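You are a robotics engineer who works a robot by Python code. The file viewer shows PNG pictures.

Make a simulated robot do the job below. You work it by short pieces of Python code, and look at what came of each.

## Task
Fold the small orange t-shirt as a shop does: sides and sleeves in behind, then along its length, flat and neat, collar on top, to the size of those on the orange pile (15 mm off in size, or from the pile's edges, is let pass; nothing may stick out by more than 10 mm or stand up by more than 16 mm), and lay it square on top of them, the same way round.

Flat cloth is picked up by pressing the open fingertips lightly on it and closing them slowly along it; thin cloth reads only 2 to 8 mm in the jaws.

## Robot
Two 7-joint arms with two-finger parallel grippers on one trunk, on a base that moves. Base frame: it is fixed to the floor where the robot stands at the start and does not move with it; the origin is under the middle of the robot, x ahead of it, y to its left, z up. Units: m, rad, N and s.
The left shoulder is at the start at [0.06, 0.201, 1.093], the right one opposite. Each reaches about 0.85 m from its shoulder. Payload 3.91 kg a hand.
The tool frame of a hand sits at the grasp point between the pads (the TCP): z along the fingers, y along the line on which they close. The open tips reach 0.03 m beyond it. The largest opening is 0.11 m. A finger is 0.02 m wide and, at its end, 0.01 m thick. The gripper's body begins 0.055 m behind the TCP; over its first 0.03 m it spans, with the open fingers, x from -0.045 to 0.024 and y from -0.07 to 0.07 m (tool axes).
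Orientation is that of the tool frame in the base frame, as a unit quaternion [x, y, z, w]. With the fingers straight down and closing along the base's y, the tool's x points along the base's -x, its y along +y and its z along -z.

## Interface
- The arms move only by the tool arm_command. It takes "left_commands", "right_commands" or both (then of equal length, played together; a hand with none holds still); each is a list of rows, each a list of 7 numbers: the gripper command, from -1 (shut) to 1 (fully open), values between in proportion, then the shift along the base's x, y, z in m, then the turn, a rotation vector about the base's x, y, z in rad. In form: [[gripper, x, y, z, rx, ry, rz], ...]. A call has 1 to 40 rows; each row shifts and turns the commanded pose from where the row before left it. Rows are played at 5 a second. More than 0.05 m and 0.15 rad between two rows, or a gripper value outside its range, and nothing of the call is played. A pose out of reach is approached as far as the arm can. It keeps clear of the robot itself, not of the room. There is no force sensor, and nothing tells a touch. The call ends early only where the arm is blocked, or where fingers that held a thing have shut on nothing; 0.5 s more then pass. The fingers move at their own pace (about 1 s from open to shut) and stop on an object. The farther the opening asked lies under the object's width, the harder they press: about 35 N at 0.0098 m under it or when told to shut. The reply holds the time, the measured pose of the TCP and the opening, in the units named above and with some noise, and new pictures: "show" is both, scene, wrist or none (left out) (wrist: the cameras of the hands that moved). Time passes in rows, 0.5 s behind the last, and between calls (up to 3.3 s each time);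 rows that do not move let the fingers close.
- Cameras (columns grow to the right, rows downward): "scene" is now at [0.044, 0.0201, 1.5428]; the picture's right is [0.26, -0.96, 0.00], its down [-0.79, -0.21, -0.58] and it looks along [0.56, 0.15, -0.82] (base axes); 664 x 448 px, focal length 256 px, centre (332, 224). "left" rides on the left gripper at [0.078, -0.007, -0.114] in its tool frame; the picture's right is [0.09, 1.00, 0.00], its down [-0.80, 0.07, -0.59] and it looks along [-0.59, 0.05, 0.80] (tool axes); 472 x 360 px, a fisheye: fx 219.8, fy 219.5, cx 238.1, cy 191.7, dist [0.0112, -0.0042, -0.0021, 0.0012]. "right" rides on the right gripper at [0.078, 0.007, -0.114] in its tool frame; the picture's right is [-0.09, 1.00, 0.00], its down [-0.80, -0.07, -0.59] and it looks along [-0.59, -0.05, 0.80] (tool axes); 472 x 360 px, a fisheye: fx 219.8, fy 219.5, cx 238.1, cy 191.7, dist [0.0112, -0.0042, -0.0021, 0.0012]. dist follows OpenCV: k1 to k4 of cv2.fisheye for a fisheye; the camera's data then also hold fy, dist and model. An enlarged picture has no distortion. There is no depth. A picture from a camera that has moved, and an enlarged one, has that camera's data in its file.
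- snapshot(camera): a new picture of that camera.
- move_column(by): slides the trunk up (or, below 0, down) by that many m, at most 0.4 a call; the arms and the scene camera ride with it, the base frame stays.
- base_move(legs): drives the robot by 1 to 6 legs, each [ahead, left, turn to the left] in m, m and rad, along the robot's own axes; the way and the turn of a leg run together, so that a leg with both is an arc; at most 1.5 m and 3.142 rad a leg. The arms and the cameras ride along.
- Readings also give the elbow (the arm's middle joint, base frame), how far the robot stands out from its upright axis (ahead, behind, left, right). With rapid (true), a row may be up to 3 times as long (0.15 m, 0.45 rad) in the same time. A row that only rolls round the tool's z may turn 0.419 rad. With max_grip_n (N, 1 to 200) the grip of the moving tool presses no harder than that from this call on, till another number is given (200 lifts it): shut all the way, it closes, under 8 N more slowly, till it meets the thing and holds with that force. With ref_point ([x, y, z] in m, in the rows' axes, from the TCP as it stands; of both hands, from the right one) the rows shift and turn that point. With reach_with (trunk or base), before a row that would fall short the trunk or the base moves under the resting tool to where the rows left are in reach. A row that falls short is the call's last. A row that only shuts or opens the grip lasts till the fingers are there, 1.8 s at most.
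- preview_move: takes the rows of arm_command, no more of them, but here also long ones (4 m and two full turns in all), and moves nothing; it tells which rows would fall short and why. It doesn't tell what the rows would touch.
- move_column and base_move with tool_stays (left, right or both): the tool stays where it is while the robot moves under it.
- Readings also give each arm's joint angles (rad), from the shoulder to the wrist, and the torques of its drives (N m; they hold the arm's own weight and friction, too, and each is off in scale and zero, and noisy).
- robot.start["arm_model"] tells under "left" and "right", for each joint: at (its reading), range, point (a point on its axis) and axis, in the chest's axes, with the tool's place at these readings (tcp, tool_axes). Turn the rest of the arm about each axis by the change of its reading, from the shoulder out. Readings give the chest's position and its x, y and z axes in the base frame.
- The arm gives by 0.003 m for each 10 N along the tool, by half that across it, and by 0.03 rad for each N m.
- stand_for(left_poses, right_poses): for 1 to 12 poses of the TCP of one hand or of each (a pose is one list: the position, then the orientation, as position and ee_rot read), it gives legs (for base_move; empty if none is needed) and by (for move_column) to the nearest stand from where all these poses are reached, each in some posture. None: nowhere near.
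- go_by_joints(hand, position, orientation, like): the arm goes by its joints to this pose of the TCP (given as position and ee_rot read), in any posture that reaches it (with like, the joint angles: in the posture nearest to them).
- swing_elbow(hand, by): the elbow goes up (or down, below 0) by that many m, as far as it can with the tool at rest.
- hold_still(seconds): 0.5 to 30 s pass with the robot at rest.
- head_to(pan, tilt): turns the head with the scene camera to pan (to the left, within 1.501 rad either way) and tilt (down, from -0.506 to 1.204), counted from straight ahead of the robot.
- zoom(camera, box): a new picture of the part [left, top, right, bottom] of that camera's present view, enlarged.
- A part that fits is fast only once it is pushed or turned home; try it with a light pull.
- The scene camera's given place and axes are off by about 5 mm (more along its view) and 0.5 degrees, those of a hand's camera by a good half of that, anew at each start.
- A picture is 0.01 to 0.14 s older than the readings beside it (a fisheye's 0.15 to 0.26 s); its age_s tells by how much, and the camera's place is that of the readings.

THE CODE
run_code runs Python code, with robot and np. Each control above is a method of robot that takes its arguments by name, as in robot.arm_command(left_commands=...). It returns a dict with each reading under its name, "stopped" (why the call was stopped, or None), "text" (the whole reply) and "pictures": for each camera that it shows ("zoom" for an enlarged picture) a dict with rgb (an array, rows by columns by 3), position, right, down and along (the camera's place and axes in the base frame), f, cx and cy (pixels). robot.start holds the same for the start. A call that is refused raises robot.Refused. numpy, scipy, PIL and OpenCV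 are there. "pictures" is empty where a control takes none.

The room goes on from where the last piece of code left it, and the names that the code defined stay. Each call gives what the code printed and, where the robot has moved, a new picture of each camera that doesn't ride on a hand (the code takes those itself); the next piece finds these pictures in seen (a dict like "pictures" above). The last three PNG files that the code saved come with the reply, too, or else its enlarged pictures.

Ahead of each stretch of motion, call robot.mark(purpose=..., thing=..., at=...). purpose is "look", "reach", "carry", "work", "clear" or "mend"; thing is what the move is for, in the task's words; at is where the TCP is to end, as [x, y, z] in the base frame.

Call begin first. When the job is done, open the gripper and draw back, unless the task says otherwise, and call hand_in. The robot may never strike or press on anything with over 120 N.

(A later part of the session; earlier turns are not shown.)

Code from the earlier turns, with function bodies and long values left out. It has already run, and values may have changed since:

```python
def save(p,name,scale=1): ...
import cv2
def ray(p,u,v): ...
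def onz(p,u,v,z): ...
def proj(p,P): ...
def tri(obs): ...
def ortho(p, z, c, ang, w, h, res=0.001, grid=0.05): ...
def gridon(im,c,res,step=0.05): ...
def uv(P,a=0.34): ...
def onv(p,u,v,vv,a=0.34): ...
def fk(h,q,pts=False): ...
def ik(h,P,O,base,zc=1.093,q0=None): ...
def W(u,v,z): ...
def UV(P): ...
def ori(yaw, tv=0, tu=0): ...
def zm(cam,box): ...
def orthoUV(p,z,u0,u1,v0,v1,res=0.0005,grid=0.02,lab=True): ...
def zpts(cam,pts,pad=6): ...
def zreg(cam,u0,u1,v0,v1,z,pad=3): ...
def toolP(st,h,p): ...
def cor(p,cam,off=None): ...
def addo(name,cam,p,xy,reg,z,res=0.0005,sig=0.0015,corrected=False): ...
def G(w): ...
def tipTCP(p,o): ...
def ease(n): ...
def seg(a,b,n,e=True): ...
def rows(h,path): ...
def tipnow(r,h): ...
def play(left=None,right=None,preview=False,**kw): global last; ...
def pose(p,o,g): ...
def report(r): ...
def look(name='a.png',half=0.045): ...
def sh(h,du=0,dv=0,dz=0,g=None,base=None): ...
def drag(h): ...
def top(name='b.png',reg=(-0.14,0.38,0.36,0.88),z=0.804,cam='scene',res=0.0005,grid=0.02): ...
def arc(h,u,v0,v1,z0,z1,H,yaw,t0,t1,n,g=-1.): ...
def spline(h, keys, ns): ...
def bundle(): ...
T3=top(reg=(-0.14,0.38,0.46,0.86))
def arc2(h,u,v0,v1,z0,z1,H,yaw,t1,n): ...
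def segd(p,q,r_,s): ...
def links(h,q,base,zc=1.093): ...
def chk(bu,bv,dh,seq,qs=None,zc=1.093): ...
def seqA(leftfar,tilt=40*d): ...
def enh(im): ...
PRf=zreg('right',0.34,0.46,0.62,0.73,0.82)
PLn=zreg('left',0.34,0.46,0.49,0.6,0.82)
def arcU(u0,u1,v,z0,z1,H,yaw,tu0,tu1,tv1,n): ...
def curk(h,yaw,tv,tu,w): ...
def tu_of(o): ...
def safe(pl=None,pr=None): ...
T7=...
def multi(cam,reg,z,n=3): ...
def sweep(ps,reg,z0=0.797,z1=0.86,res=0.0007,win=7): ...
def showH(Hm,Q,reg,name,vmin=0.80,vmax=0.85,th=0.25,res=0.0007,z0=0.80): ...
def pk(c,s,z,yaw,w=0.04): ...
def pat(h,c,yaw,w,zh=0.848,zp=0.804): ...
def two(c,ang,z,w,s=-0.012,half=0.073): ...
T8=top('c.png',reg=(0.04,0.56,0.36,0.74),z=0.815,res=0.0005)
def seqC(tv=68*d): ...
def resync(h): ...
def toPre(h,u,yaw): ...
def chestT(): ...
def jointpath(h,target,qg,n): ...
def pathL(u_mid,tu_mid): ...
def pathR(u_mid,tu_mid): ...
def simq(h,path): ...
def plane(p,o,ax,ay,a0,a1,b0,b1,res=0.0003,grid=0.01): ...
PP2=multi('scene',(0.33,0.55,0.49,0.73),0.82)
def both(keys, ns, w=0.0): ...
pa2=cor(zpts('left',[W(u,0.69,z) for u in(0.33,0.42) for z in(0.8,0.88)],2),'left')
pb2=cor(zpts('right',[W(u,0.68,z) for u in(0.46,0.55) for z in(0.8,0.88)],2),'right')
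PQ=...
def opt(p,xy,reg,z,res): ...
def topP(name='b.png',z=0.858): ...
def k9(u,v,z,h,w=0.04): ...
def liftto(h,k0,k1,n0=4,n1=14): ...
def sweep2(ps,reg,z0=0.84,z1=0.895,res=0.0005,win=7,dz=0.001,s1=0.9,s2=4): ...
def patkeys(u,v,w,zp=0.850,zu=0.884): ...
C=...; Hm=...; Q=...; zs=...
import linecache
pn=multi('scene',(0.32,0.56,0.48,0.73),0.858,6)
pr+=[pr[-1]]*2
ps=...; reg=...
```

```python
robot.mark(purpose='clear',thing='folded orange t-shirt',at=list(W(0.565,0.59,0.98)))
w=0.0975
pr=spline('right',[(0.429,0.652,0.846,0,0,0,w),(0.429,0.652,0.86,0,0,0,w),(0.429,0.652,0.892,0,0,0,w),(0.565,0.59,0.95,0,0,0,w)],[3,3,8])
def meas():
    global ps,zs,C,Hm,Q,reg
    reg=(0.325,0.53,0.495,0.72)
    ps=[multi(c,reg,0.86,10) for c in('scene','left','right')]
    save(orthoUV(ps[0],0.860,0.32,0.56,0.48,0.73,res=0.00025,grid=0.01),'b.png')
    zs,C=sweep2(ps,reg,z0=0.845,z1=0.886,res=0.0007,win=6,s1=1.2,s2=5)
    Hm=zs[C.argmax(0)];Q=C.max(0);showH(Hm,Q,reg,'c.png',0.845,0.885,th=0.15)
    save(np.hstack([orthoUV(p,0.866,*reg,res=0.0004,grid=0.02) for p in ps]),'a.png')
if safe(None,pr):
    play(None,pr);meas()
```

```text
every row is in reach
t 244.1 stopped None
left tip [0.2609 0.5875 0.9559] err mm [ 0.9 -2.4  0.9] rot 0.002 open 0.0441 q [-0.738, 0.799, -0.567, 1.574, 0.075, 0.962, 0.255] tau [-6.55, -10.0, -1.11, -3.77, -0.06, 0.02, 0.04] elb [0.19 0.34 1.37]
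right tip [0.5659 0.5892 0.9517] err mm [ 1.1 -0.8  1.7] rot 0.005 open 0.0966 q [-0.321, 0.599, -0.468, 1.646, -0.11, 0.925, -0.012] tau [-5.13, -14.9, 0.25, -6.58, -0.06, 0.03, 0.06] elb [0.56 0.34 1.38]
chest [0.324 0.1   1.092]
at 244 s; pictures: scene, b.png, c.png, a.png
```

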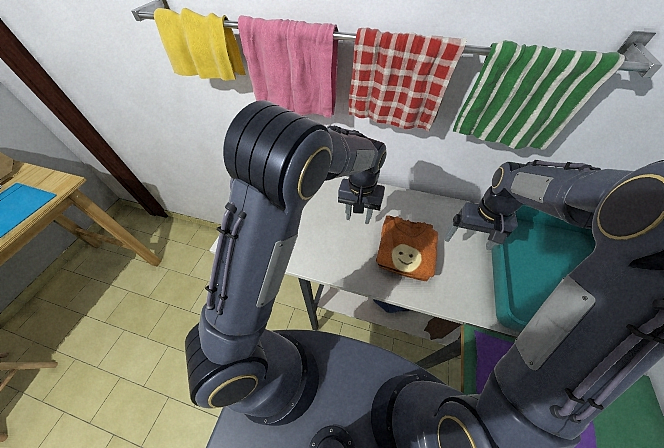

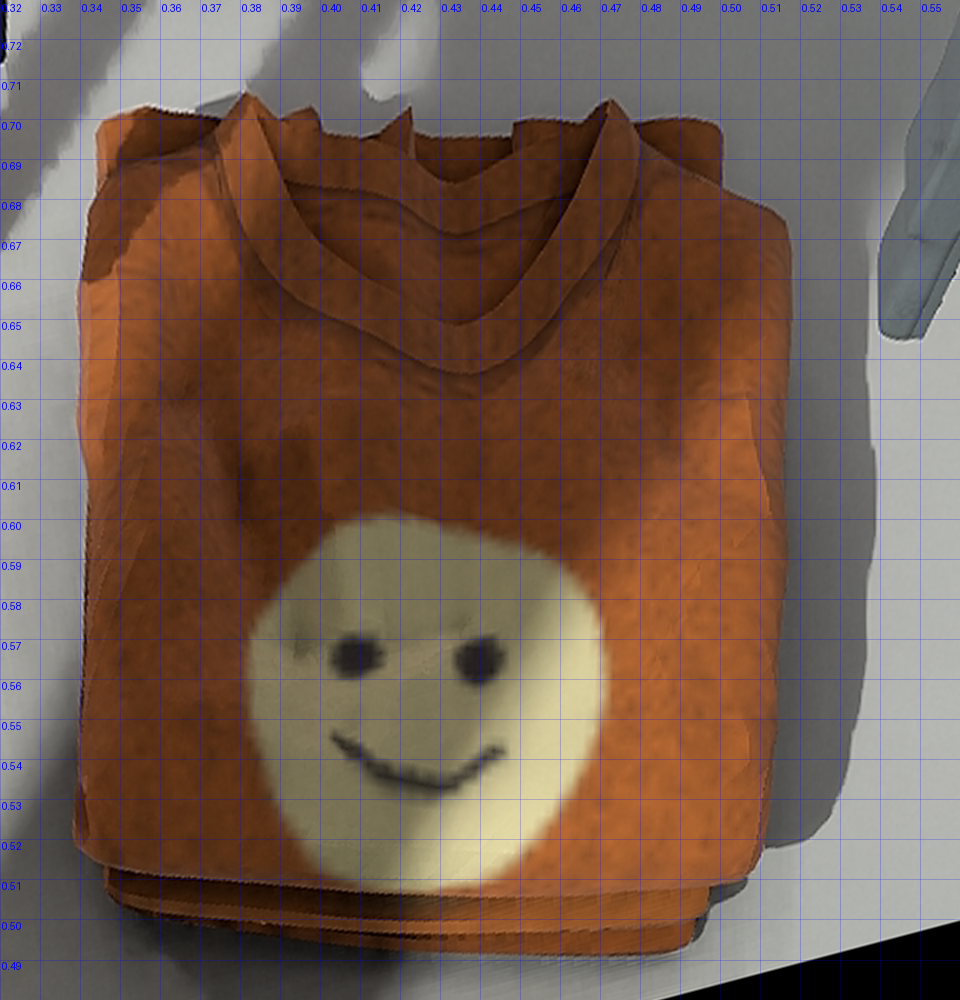

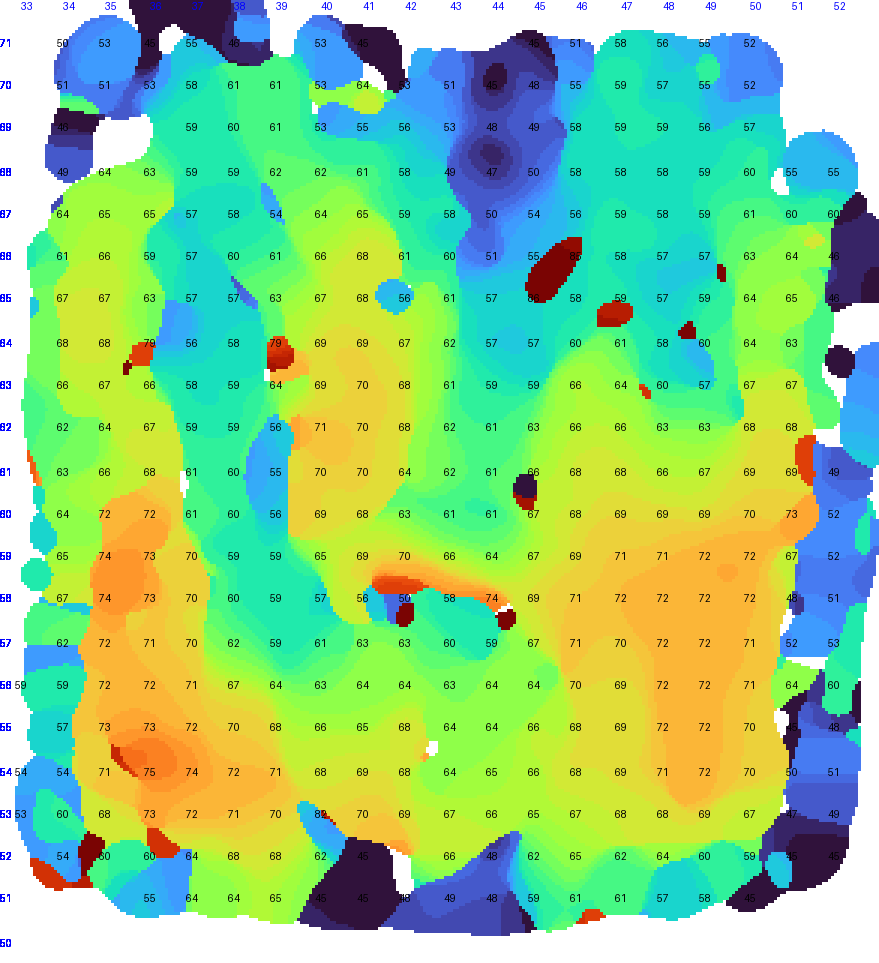

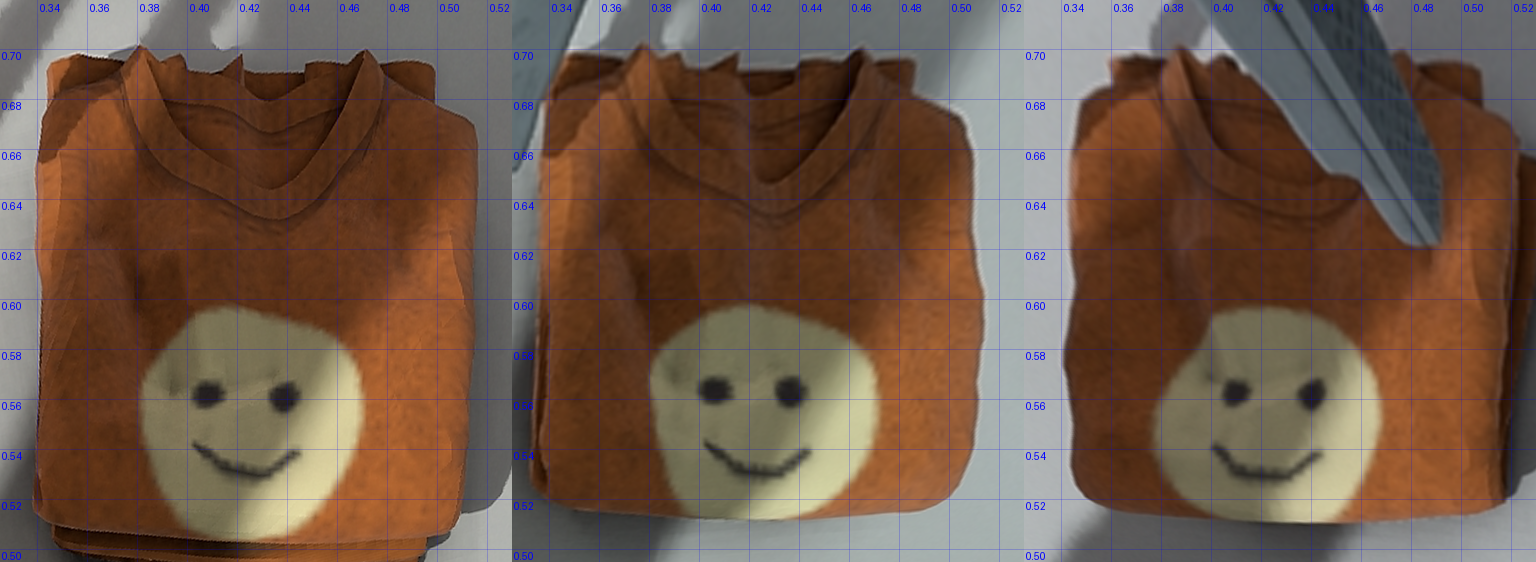

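```python
rg=(0.32,0.55,0.48,0.73)
def outline(p,z,rg,res=0.0003):
    im=orthoUV(p,z,*rg,res=res,grid=0).astype(np.float32)
    m=((im[...,0]>im[...,2]*1.25+8)).astype(np.uint8)
    m=cv2.morphologyEx(m,cv2.MORPH_CLOSE,np.ones((5,5)))
    c=max(cv2.findContours(m,cv2.RETR_EXTERNAL,cv2.CHAIN_APPROX_NONE)[0],key=len)[:,0]
    return np.c_[rg[0]+c[:,0]*res,rg[3]-c[:,1]*res]
oP=outline(PP2,0.833,(0.335,0.55,0.48,0.73));oS=outline(ps[0],0.860,rg)
for v in np.arange(0.52,0.70,0.02):
    a=oP[abs(oP[:,1]-v)<0.001,0];b=oS[abs(oS[:,1]-v-0.007)<0.001,0]
    print('%.2f pile %.4f %.4f w %.4f | shirt %.4f %.4f w %.4f'%(v,a.min(),a.max(),np.ptp(a),b.min(),b.max(),np.ptp(b)))
print(cv2.minAreaRect((oP*1000).astype(np.float32)),cv2.minAreaRect((oS*1000).astype(np.float32)))
save(np.hstack([orthoUV(PP2,0.833,*rg,res=0.0003,grid=0.01),orthoUV(ps[0],0.860,*rg,res=0.0003,grid=0.01)]),'a.png')
save(np.hstack([orthoUV(PP2,0.812,0.32,0.55,0.48,0.56,res=0.0003,grid=0.01),orthoUV(ps[0],0.812,0.32,0.55,0.48,0.56,res=0.0003,grid=0.01)]),'b.png')
save(orthoUV(ps[2],0.825,0.46,0.56,0.49,0.72,res=0.00025,grid=0.01),'c.png');print(UV(ps[2]['position']),UV(ps[1]['position']))
```

```text
0.52 pile 0.3500 0.5093 w 0.1593 | shirt 0.3383 0.5123 w 0.1740
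0.54 pile 0.3503 0.5096 w 0.1593 | shirt 0.3395 0.5141 w 0.1746
0.56 pile 0.3506 0.5129 w 0.1623 | shirt 0.3407 0.5144 w 0.1737
0.58 pile 0.3509 0.5147 w 0.1638 | shirt 0.3413 0.5168 w 0.1755
0.60 pile 0.3494 0.5174 w 0.1680 | shirt 0.3419 0.5159 w 0.1740
0.62 pile 0.3485 0.5195 w 0.1710 | shirt 0.3392 0.5165 w 0.1773
0.64 pile 0.3482 0.5201 w 0.1719 | shirt 0.3395 0.5177 w 0.1782
0.66 pile 0.3482 0.5210 w 0.1728 | shirt 0.3410 0.5177 w 0.1767
0.68 pile 0.3524 0.5198 w 0.1674 | shirt 0.3443 0.5003 w 0.1560
((434.45001220703125, 596.7999877929688), (212.39999389648438, 173.10000610351562), 90.0) ((427.71258544921875, 598.8543090820312), (214.4175262451172, 179.08755493164062), 88.9769058227539)
[0.55880515 0.50961652 1.09475928] [0.27016833 0.50935312 1.09837212]
at 244 s; pictures: a.png, b.png, c.png
```

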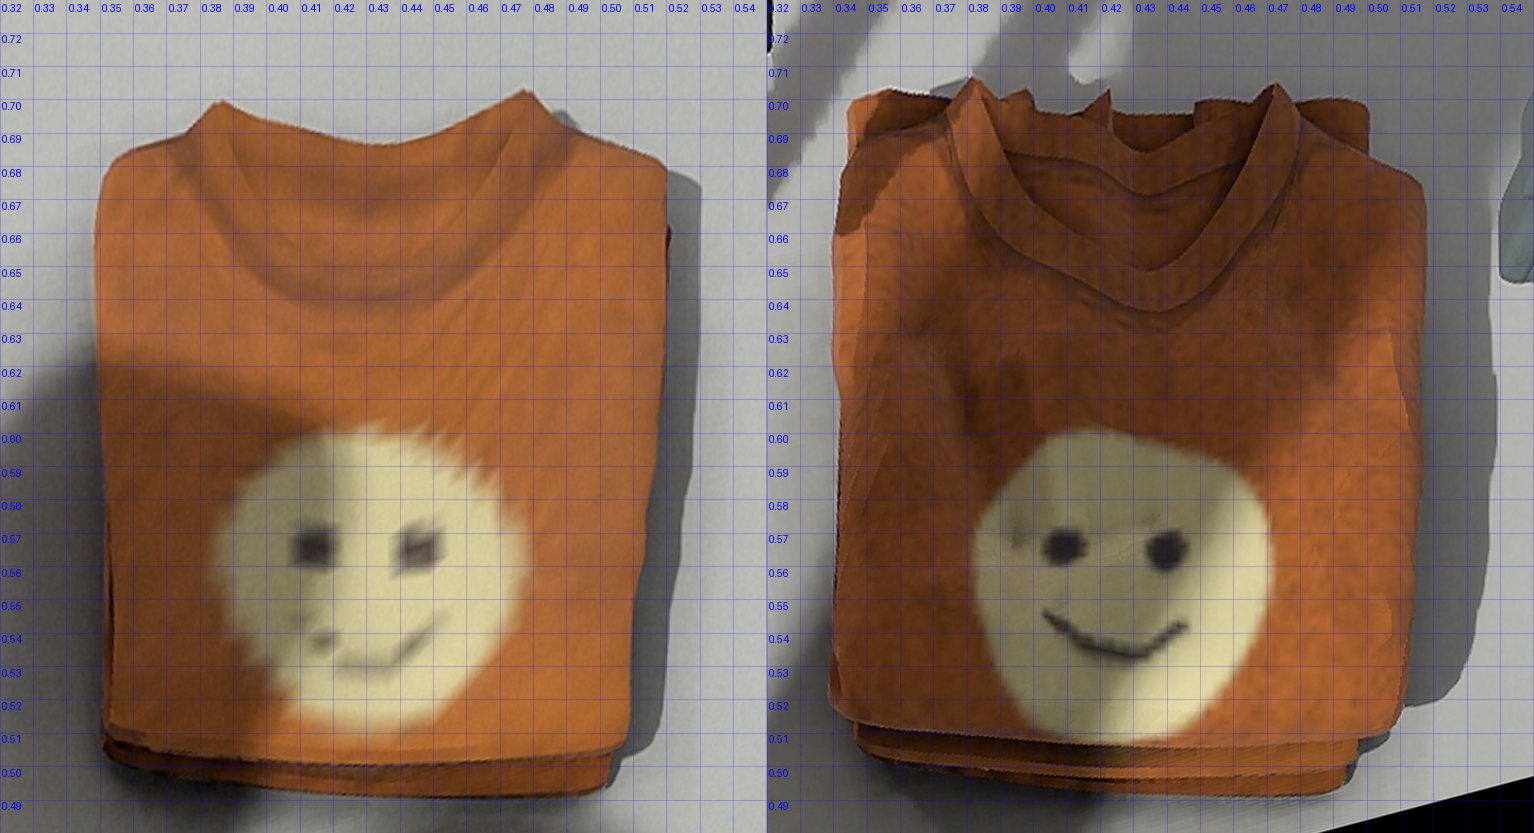

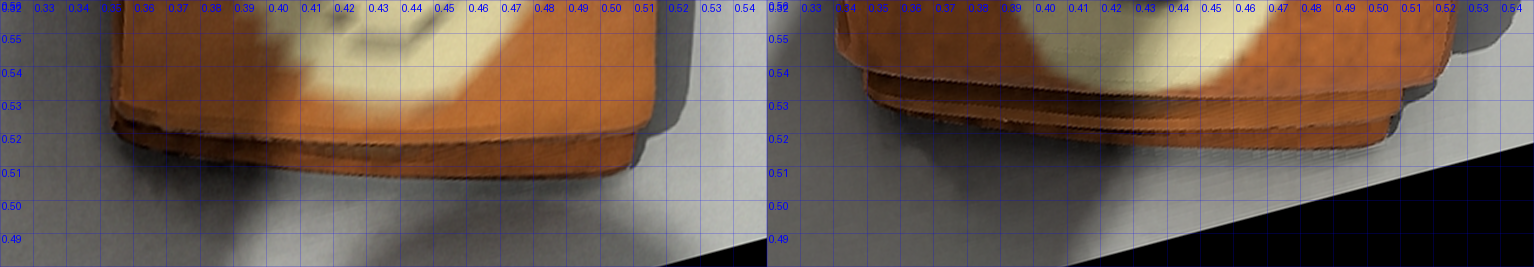

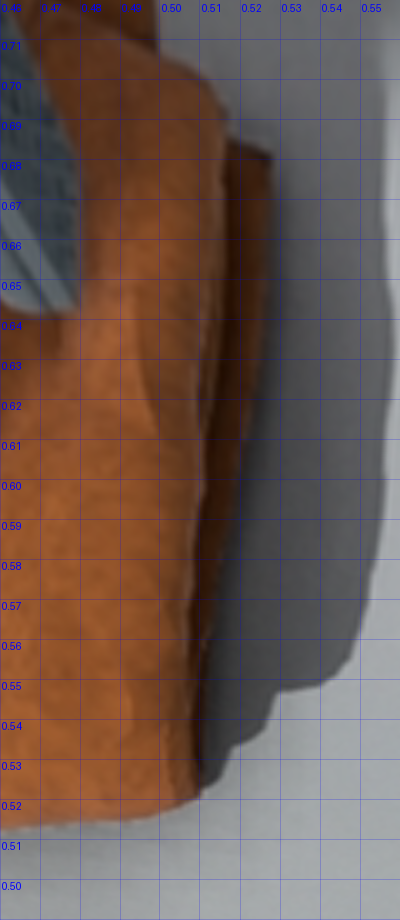

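```python
names=['Z','z2','z3','zz','S0','PS','SS','FS1','FS2','S2','T1','T2','T3','T4','T5','T6','T7','T8','PP','cP','PRp','pc','PRf','PLn','pa','pb','pa2','pb2']
th=[]
for n in names:
    q=globals()[n];im=cv2.resize(q['rgb'],(332,224));im=np.ascontiguousarray(im);cv2.putText(im,n,(4,20),0,0.7,(255,0,255),2);th.append(im)
while len(th)%5: th.append(np.zeros_like(th[0]))
save(np.vstack([np.hstack(th[i:i+5]) for i in range(0,len(th),5)]),'a.png')
```

```text
at 244 s; pictures: a.png
```

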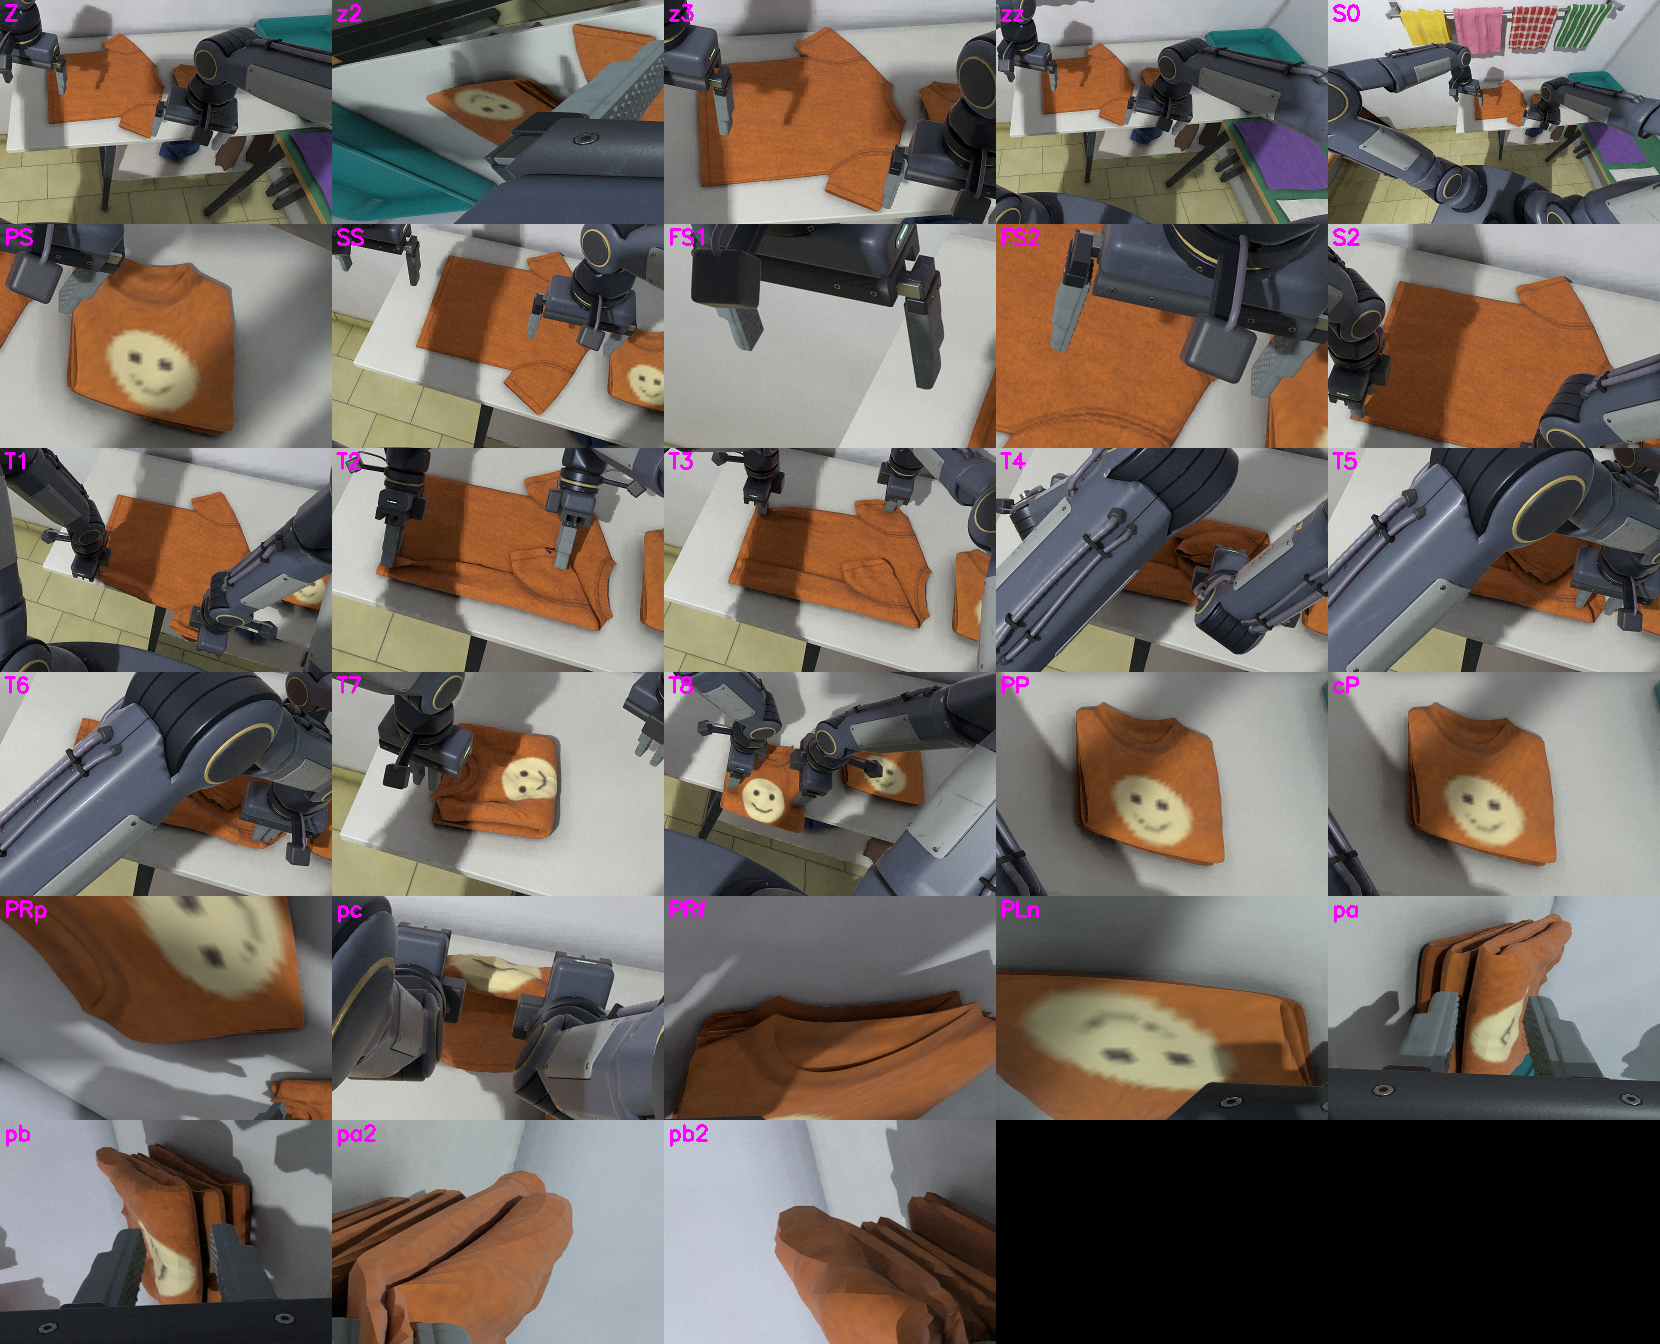

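```python
save(np.hstack([enh(PRf['rgb']),enh(PLn['rgb'])]),'a.png',1.7)
print(UV(PRf['position']),UV(PLn['position']))
save(orthoUV(T3,0.806,-0.18,0.36,0.46,0.80,res=0.0004,grid=0.02),'b.png')
save(np.hstack([orthoUV(PRf,z,0.33,0.54,0.64,0.73,res=0.0003,grid=0.01) for z in(0.835,0.822)]),'c.png')
```

```text
[0.28698158 0.74463284 0.9749    ] [0.28630897 0.44860771 0.9775    ]
at 244 s; pictures: a.png, b.png, c.png
```

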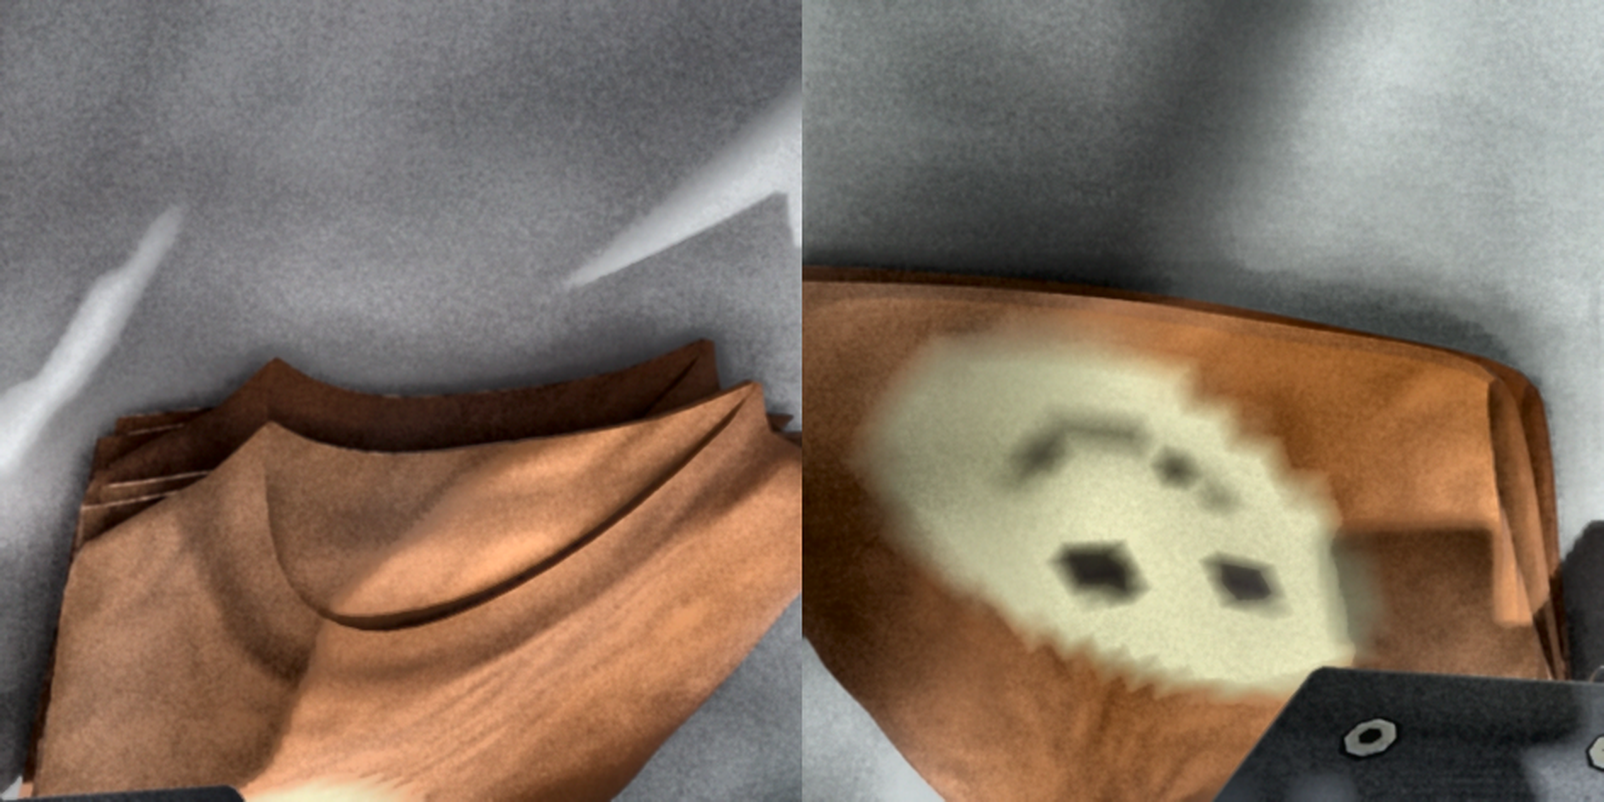

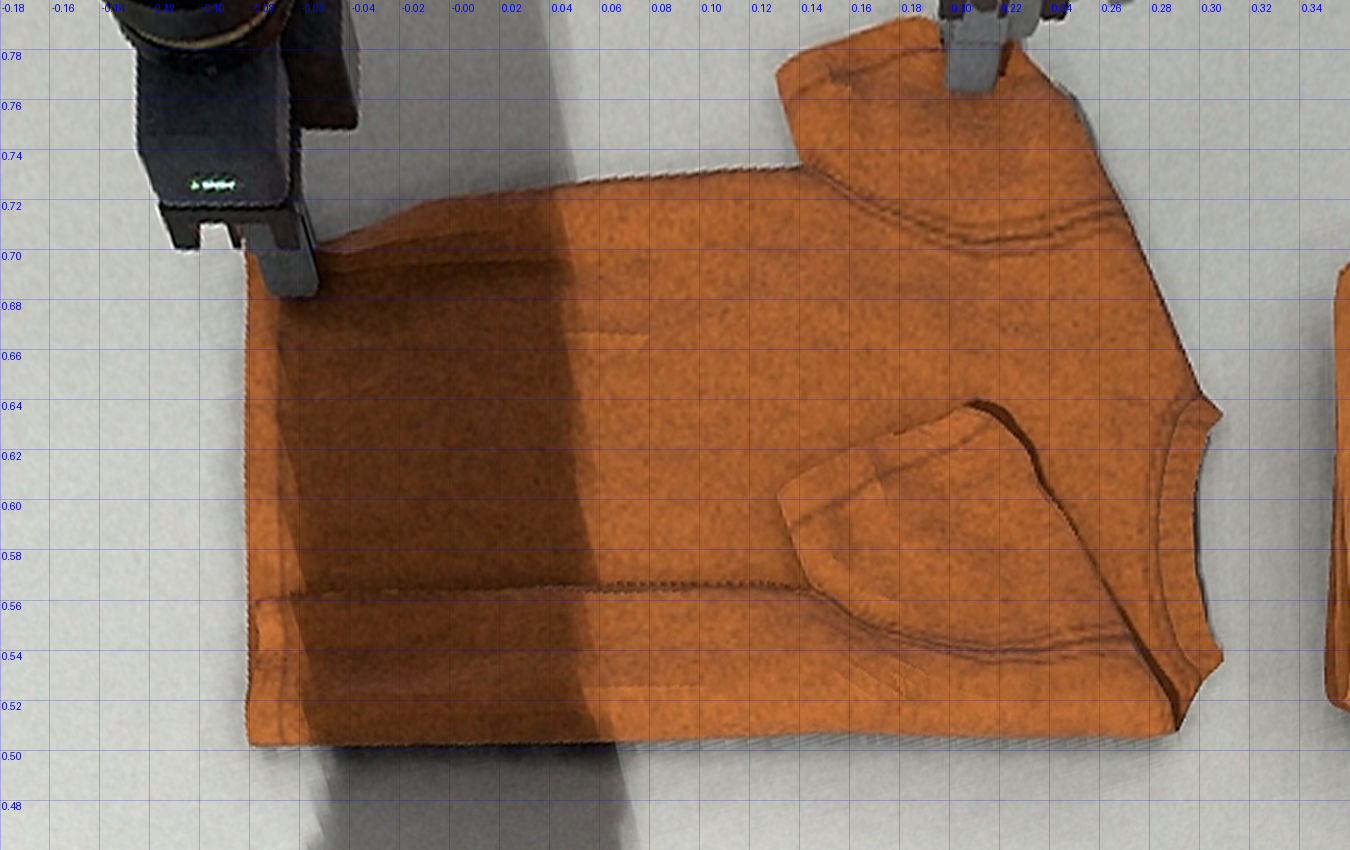

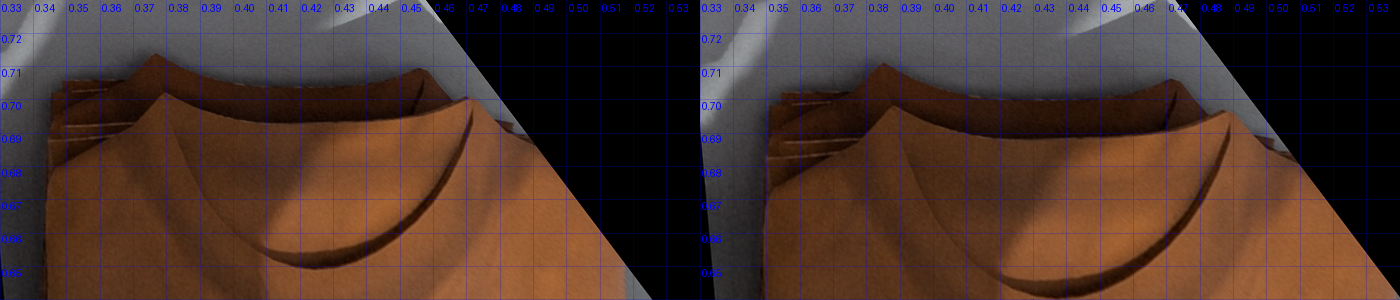

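```python
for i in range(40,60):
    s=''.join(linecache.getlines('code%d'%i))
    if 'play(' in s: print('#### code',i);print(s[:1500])
save(np.hstack([T7['rgb'],T8['rgb']]),'a.png',1.3)
save(np.hstack([enh(pa2['rgb']),enh(pb2['rgb'])]),'b.png',1.6)
q=multi('left',(0.325,0.37,0.51,0.71),0.85,8);q2=multi('right',(0.49,0.53,0.51,0.71),0.85,8)
save(np.hstack([enh(q['rgb']),enh(q2['rgb'])]),'c.png',1.8)
```

```text
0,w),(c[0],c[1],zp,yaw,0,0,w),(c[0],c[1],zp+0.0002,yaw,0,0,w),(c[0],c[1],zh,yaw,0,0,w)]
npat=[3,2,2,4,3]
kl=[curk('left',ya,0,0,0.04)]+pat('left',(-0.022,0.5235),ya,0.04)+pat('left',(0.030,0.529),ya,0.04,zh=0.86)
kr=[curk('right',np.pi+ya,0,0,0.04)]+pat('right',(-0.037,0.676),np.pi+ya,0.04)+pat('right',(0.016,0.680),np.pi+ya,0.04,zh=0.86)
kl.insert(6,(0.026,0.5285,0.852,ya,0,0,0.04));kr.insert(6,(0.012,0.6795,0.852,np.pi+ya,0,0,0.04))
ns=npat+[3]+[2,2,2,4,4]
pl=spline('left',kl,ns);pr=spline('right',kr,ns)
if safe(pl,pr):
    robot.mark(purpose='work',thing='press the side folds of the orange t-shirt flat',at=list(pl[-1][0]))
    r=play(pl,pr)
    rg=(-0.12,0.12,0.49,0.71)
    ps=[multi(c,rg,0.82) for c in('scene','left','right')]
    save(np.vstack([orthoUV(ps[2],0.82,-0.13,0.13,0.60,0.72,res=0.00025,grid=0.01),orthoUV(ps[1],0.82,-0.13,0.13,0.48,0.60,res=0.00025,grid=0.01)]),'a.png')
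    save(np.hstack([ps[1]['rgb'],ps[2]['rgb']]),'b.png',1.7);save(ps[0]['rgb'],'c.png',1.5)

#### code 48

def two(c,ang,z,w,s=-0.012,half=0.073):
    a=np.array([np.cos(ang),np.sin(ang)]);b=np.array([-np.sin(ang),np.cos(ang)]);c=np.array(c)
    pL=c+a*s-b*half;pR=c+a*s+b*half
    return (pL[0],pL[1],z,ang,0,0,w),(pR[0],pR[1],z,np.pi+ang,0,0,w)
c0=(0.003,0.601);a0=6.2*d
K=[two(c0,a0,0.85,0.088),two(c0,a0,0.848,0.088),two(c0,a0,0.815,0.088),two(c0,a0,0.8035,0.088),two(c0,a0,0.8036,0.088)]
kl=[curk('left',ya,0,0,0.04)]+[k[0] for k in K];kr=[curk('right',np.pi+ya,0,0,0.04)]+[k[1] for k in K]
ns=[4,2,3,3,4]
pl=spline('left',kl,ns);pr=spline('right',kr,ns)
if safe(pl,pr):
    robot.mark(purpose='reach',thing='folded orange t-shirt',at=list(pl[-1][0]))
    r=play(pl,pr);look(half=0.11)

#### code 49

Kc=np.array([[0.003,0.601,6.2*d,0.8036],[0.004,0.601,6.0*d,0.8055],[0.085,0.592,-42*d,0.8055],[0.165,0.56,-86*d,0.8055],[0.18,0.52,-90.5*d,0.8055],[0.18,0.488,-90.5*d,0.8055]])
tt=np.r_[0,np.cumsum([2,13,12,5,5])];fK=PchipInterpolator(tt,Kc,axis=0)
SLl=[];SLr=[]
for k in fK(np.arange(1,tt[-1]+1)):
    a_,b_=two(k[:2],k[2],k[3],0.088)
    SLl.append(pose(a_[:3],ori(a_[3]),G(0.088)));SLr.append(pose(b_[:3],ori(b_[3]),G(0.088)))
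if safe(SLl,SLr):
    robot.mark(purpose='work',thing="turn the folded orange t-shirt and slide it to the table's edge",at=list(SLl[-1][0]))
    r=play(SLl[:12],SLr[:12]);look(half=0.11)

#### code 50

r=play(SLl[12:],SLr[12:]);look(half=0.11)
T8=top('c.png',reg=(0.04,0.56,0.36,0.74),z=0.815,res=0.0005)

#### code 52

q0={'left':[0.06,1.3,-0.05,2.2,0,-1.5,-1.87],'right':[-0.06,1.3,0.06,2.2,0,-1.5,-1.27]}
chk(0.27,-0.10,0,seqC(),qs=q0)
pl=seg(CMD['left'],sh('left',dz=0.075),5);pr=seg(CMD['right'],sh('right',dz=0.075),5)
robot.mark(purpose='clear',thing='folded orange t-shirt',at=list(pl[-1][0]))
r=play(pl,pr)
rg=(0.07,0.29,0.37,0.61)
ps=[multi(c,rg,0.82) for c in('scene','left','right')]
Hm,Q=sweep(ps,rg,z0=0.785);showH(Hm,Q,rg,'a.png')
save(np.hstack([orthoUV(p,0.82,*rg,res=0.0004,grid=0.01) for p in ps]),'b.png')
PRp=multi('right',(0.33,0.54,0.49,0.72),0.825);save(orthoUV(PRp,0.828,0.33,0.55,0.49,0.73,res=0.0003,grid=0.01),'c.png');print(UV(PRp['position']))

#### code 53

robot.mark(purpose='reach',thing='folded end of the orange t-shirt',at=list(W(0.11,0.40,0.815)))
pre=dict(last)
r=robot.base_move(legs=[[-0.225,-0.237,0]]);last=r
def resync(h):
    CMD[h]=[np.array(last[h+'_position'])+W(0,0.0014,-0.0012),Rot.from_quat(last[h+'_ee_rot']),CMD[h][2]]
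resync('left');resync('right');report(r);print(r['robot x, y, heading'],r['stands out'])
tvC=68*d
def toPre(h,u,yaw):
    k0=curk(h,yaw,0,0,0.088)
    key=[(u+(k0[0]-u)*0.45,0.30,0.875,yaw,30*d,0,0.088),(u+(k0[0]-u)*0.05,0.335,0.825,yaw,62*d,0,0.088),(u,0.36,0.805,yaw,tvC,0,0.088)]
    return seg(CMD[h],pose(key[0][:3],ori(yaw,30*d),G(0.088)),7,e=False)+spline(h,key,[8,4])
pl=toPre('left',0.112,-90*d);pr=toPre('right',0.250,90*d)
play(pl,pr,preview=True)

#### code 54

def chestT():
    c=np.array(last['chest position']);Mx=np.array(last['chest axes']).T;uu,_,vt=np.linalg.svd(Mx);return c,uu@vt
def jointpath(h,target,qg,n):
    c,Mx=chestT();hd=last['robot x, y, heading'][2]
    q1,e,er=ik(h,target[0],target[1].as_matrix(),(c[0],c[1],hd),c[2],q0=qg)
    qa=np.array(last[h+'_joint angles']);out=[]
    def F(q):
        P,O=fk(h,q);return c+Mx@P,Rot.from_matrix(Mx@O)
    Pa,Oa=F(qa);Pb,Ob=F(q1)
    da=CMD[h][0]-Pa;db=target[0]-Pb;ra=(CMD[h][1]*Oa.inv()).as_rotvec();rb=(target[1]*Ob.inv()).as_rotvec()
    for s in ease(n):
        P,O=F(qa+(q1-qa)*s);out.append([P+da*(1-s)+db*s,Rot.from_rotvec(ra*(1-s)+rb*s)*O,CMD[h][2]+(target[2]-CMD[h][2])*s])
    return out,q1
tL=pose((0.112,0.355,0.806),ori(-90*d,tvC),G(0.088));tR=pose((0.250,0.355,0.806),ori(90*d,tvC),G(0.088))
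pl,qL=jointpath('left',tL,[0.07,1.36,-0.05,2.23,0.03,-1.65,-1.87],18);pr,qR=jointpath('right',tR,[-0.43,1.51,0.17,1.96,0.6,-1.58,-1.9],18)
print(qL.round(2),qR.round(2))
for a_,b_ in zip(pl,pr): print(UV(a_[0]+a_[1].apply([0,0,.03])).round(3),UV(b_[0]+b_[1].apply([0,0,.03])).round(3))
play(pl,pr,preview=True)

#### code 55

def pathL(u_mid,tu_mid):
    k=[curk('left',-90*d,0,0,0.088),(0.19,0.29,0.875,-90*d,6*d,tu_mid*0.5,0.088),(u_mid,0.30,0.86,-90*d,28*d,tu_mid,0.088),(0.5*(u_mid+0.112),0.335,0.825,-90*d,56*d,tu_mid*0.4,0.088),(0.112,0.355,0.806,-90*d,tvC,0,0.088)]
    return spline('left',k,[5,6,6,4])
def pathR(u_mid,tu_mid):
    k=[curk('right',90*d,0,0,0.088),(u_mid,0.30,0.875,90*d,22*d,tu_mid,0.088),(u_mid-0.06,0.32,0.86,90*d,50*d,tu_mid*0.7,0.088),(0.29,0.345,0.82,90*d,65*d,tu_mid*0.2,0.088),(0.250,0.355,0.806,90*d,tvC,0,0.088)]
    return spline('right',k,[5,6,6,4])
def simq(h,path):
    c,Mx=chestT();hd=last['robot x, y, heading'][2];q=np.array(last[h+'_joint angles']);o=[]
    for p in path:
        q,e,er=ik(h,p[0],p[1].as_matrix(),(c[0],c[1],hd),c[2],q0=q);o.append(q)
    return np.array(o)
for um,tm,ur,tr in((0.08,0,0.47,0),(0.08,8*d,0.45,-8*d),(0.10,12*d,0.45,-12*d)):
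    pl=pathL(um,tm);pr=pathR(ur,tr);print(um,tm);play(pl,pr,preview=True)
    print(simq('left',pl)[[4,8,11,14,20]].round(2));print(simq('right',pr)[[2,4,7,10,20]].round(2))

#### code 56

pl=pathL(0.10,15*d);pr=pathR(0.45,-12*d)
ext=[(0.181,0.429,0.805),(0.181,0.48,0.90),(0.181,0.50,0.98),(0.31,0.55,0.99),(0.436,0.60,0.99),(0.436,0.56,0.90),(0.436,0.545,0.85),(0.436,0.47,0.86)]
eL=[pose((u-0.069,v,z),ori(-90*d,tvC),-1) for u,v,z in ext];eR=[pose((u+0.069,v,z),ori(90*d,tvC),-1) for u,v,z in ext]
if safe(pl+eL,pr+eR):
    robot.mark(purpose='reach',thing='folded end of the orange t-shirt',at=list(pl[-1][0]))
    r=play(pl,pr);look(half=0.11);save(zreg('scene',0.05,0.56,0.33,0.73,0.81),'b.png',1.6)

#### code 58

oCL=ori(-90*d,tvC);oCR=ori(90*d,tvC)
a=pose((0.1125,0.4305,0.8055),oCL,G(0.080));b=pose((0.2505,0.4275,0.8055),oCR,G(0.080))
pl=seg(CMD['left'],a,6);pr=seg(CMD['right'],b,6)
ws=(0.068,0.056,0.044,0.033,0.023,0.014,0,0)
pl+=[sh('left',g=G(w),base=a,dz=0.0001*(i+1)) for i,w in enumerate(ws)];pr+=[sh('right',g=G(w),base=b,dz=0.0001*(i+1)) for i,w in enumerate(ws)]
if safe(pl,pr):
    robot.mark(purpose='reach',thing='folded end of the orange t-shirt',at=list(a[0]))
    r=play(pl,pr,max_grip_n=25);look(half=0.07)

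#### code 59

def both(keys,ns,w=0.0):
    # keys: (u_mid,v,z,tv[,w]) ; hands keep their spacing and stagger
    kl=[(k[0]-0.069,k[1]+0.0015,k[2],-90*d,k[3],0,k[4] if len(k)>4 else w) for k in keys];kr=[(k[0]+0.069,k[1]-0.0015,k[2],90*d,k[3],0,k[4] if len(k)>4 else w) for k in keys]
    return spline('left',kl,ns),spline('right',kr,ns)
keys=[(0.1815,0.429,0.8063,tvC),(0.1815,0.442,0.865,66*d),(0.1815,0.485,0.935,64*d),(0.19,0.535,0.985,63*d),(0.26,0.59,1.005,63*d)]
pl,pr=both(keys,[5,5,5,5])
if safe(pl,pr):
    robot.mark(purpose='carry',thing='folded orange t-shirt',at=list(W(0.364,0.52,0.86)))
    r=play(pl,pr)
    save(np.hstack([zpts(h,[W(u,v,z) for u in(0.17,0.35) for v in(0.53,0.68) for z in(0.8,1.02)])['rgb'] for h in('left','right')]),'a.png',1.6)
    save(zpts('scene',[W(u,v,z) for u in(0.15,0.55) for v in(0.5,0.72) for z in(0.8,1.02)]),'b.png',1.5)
at 244 s; pictures: a.png, b.png, c.png
```

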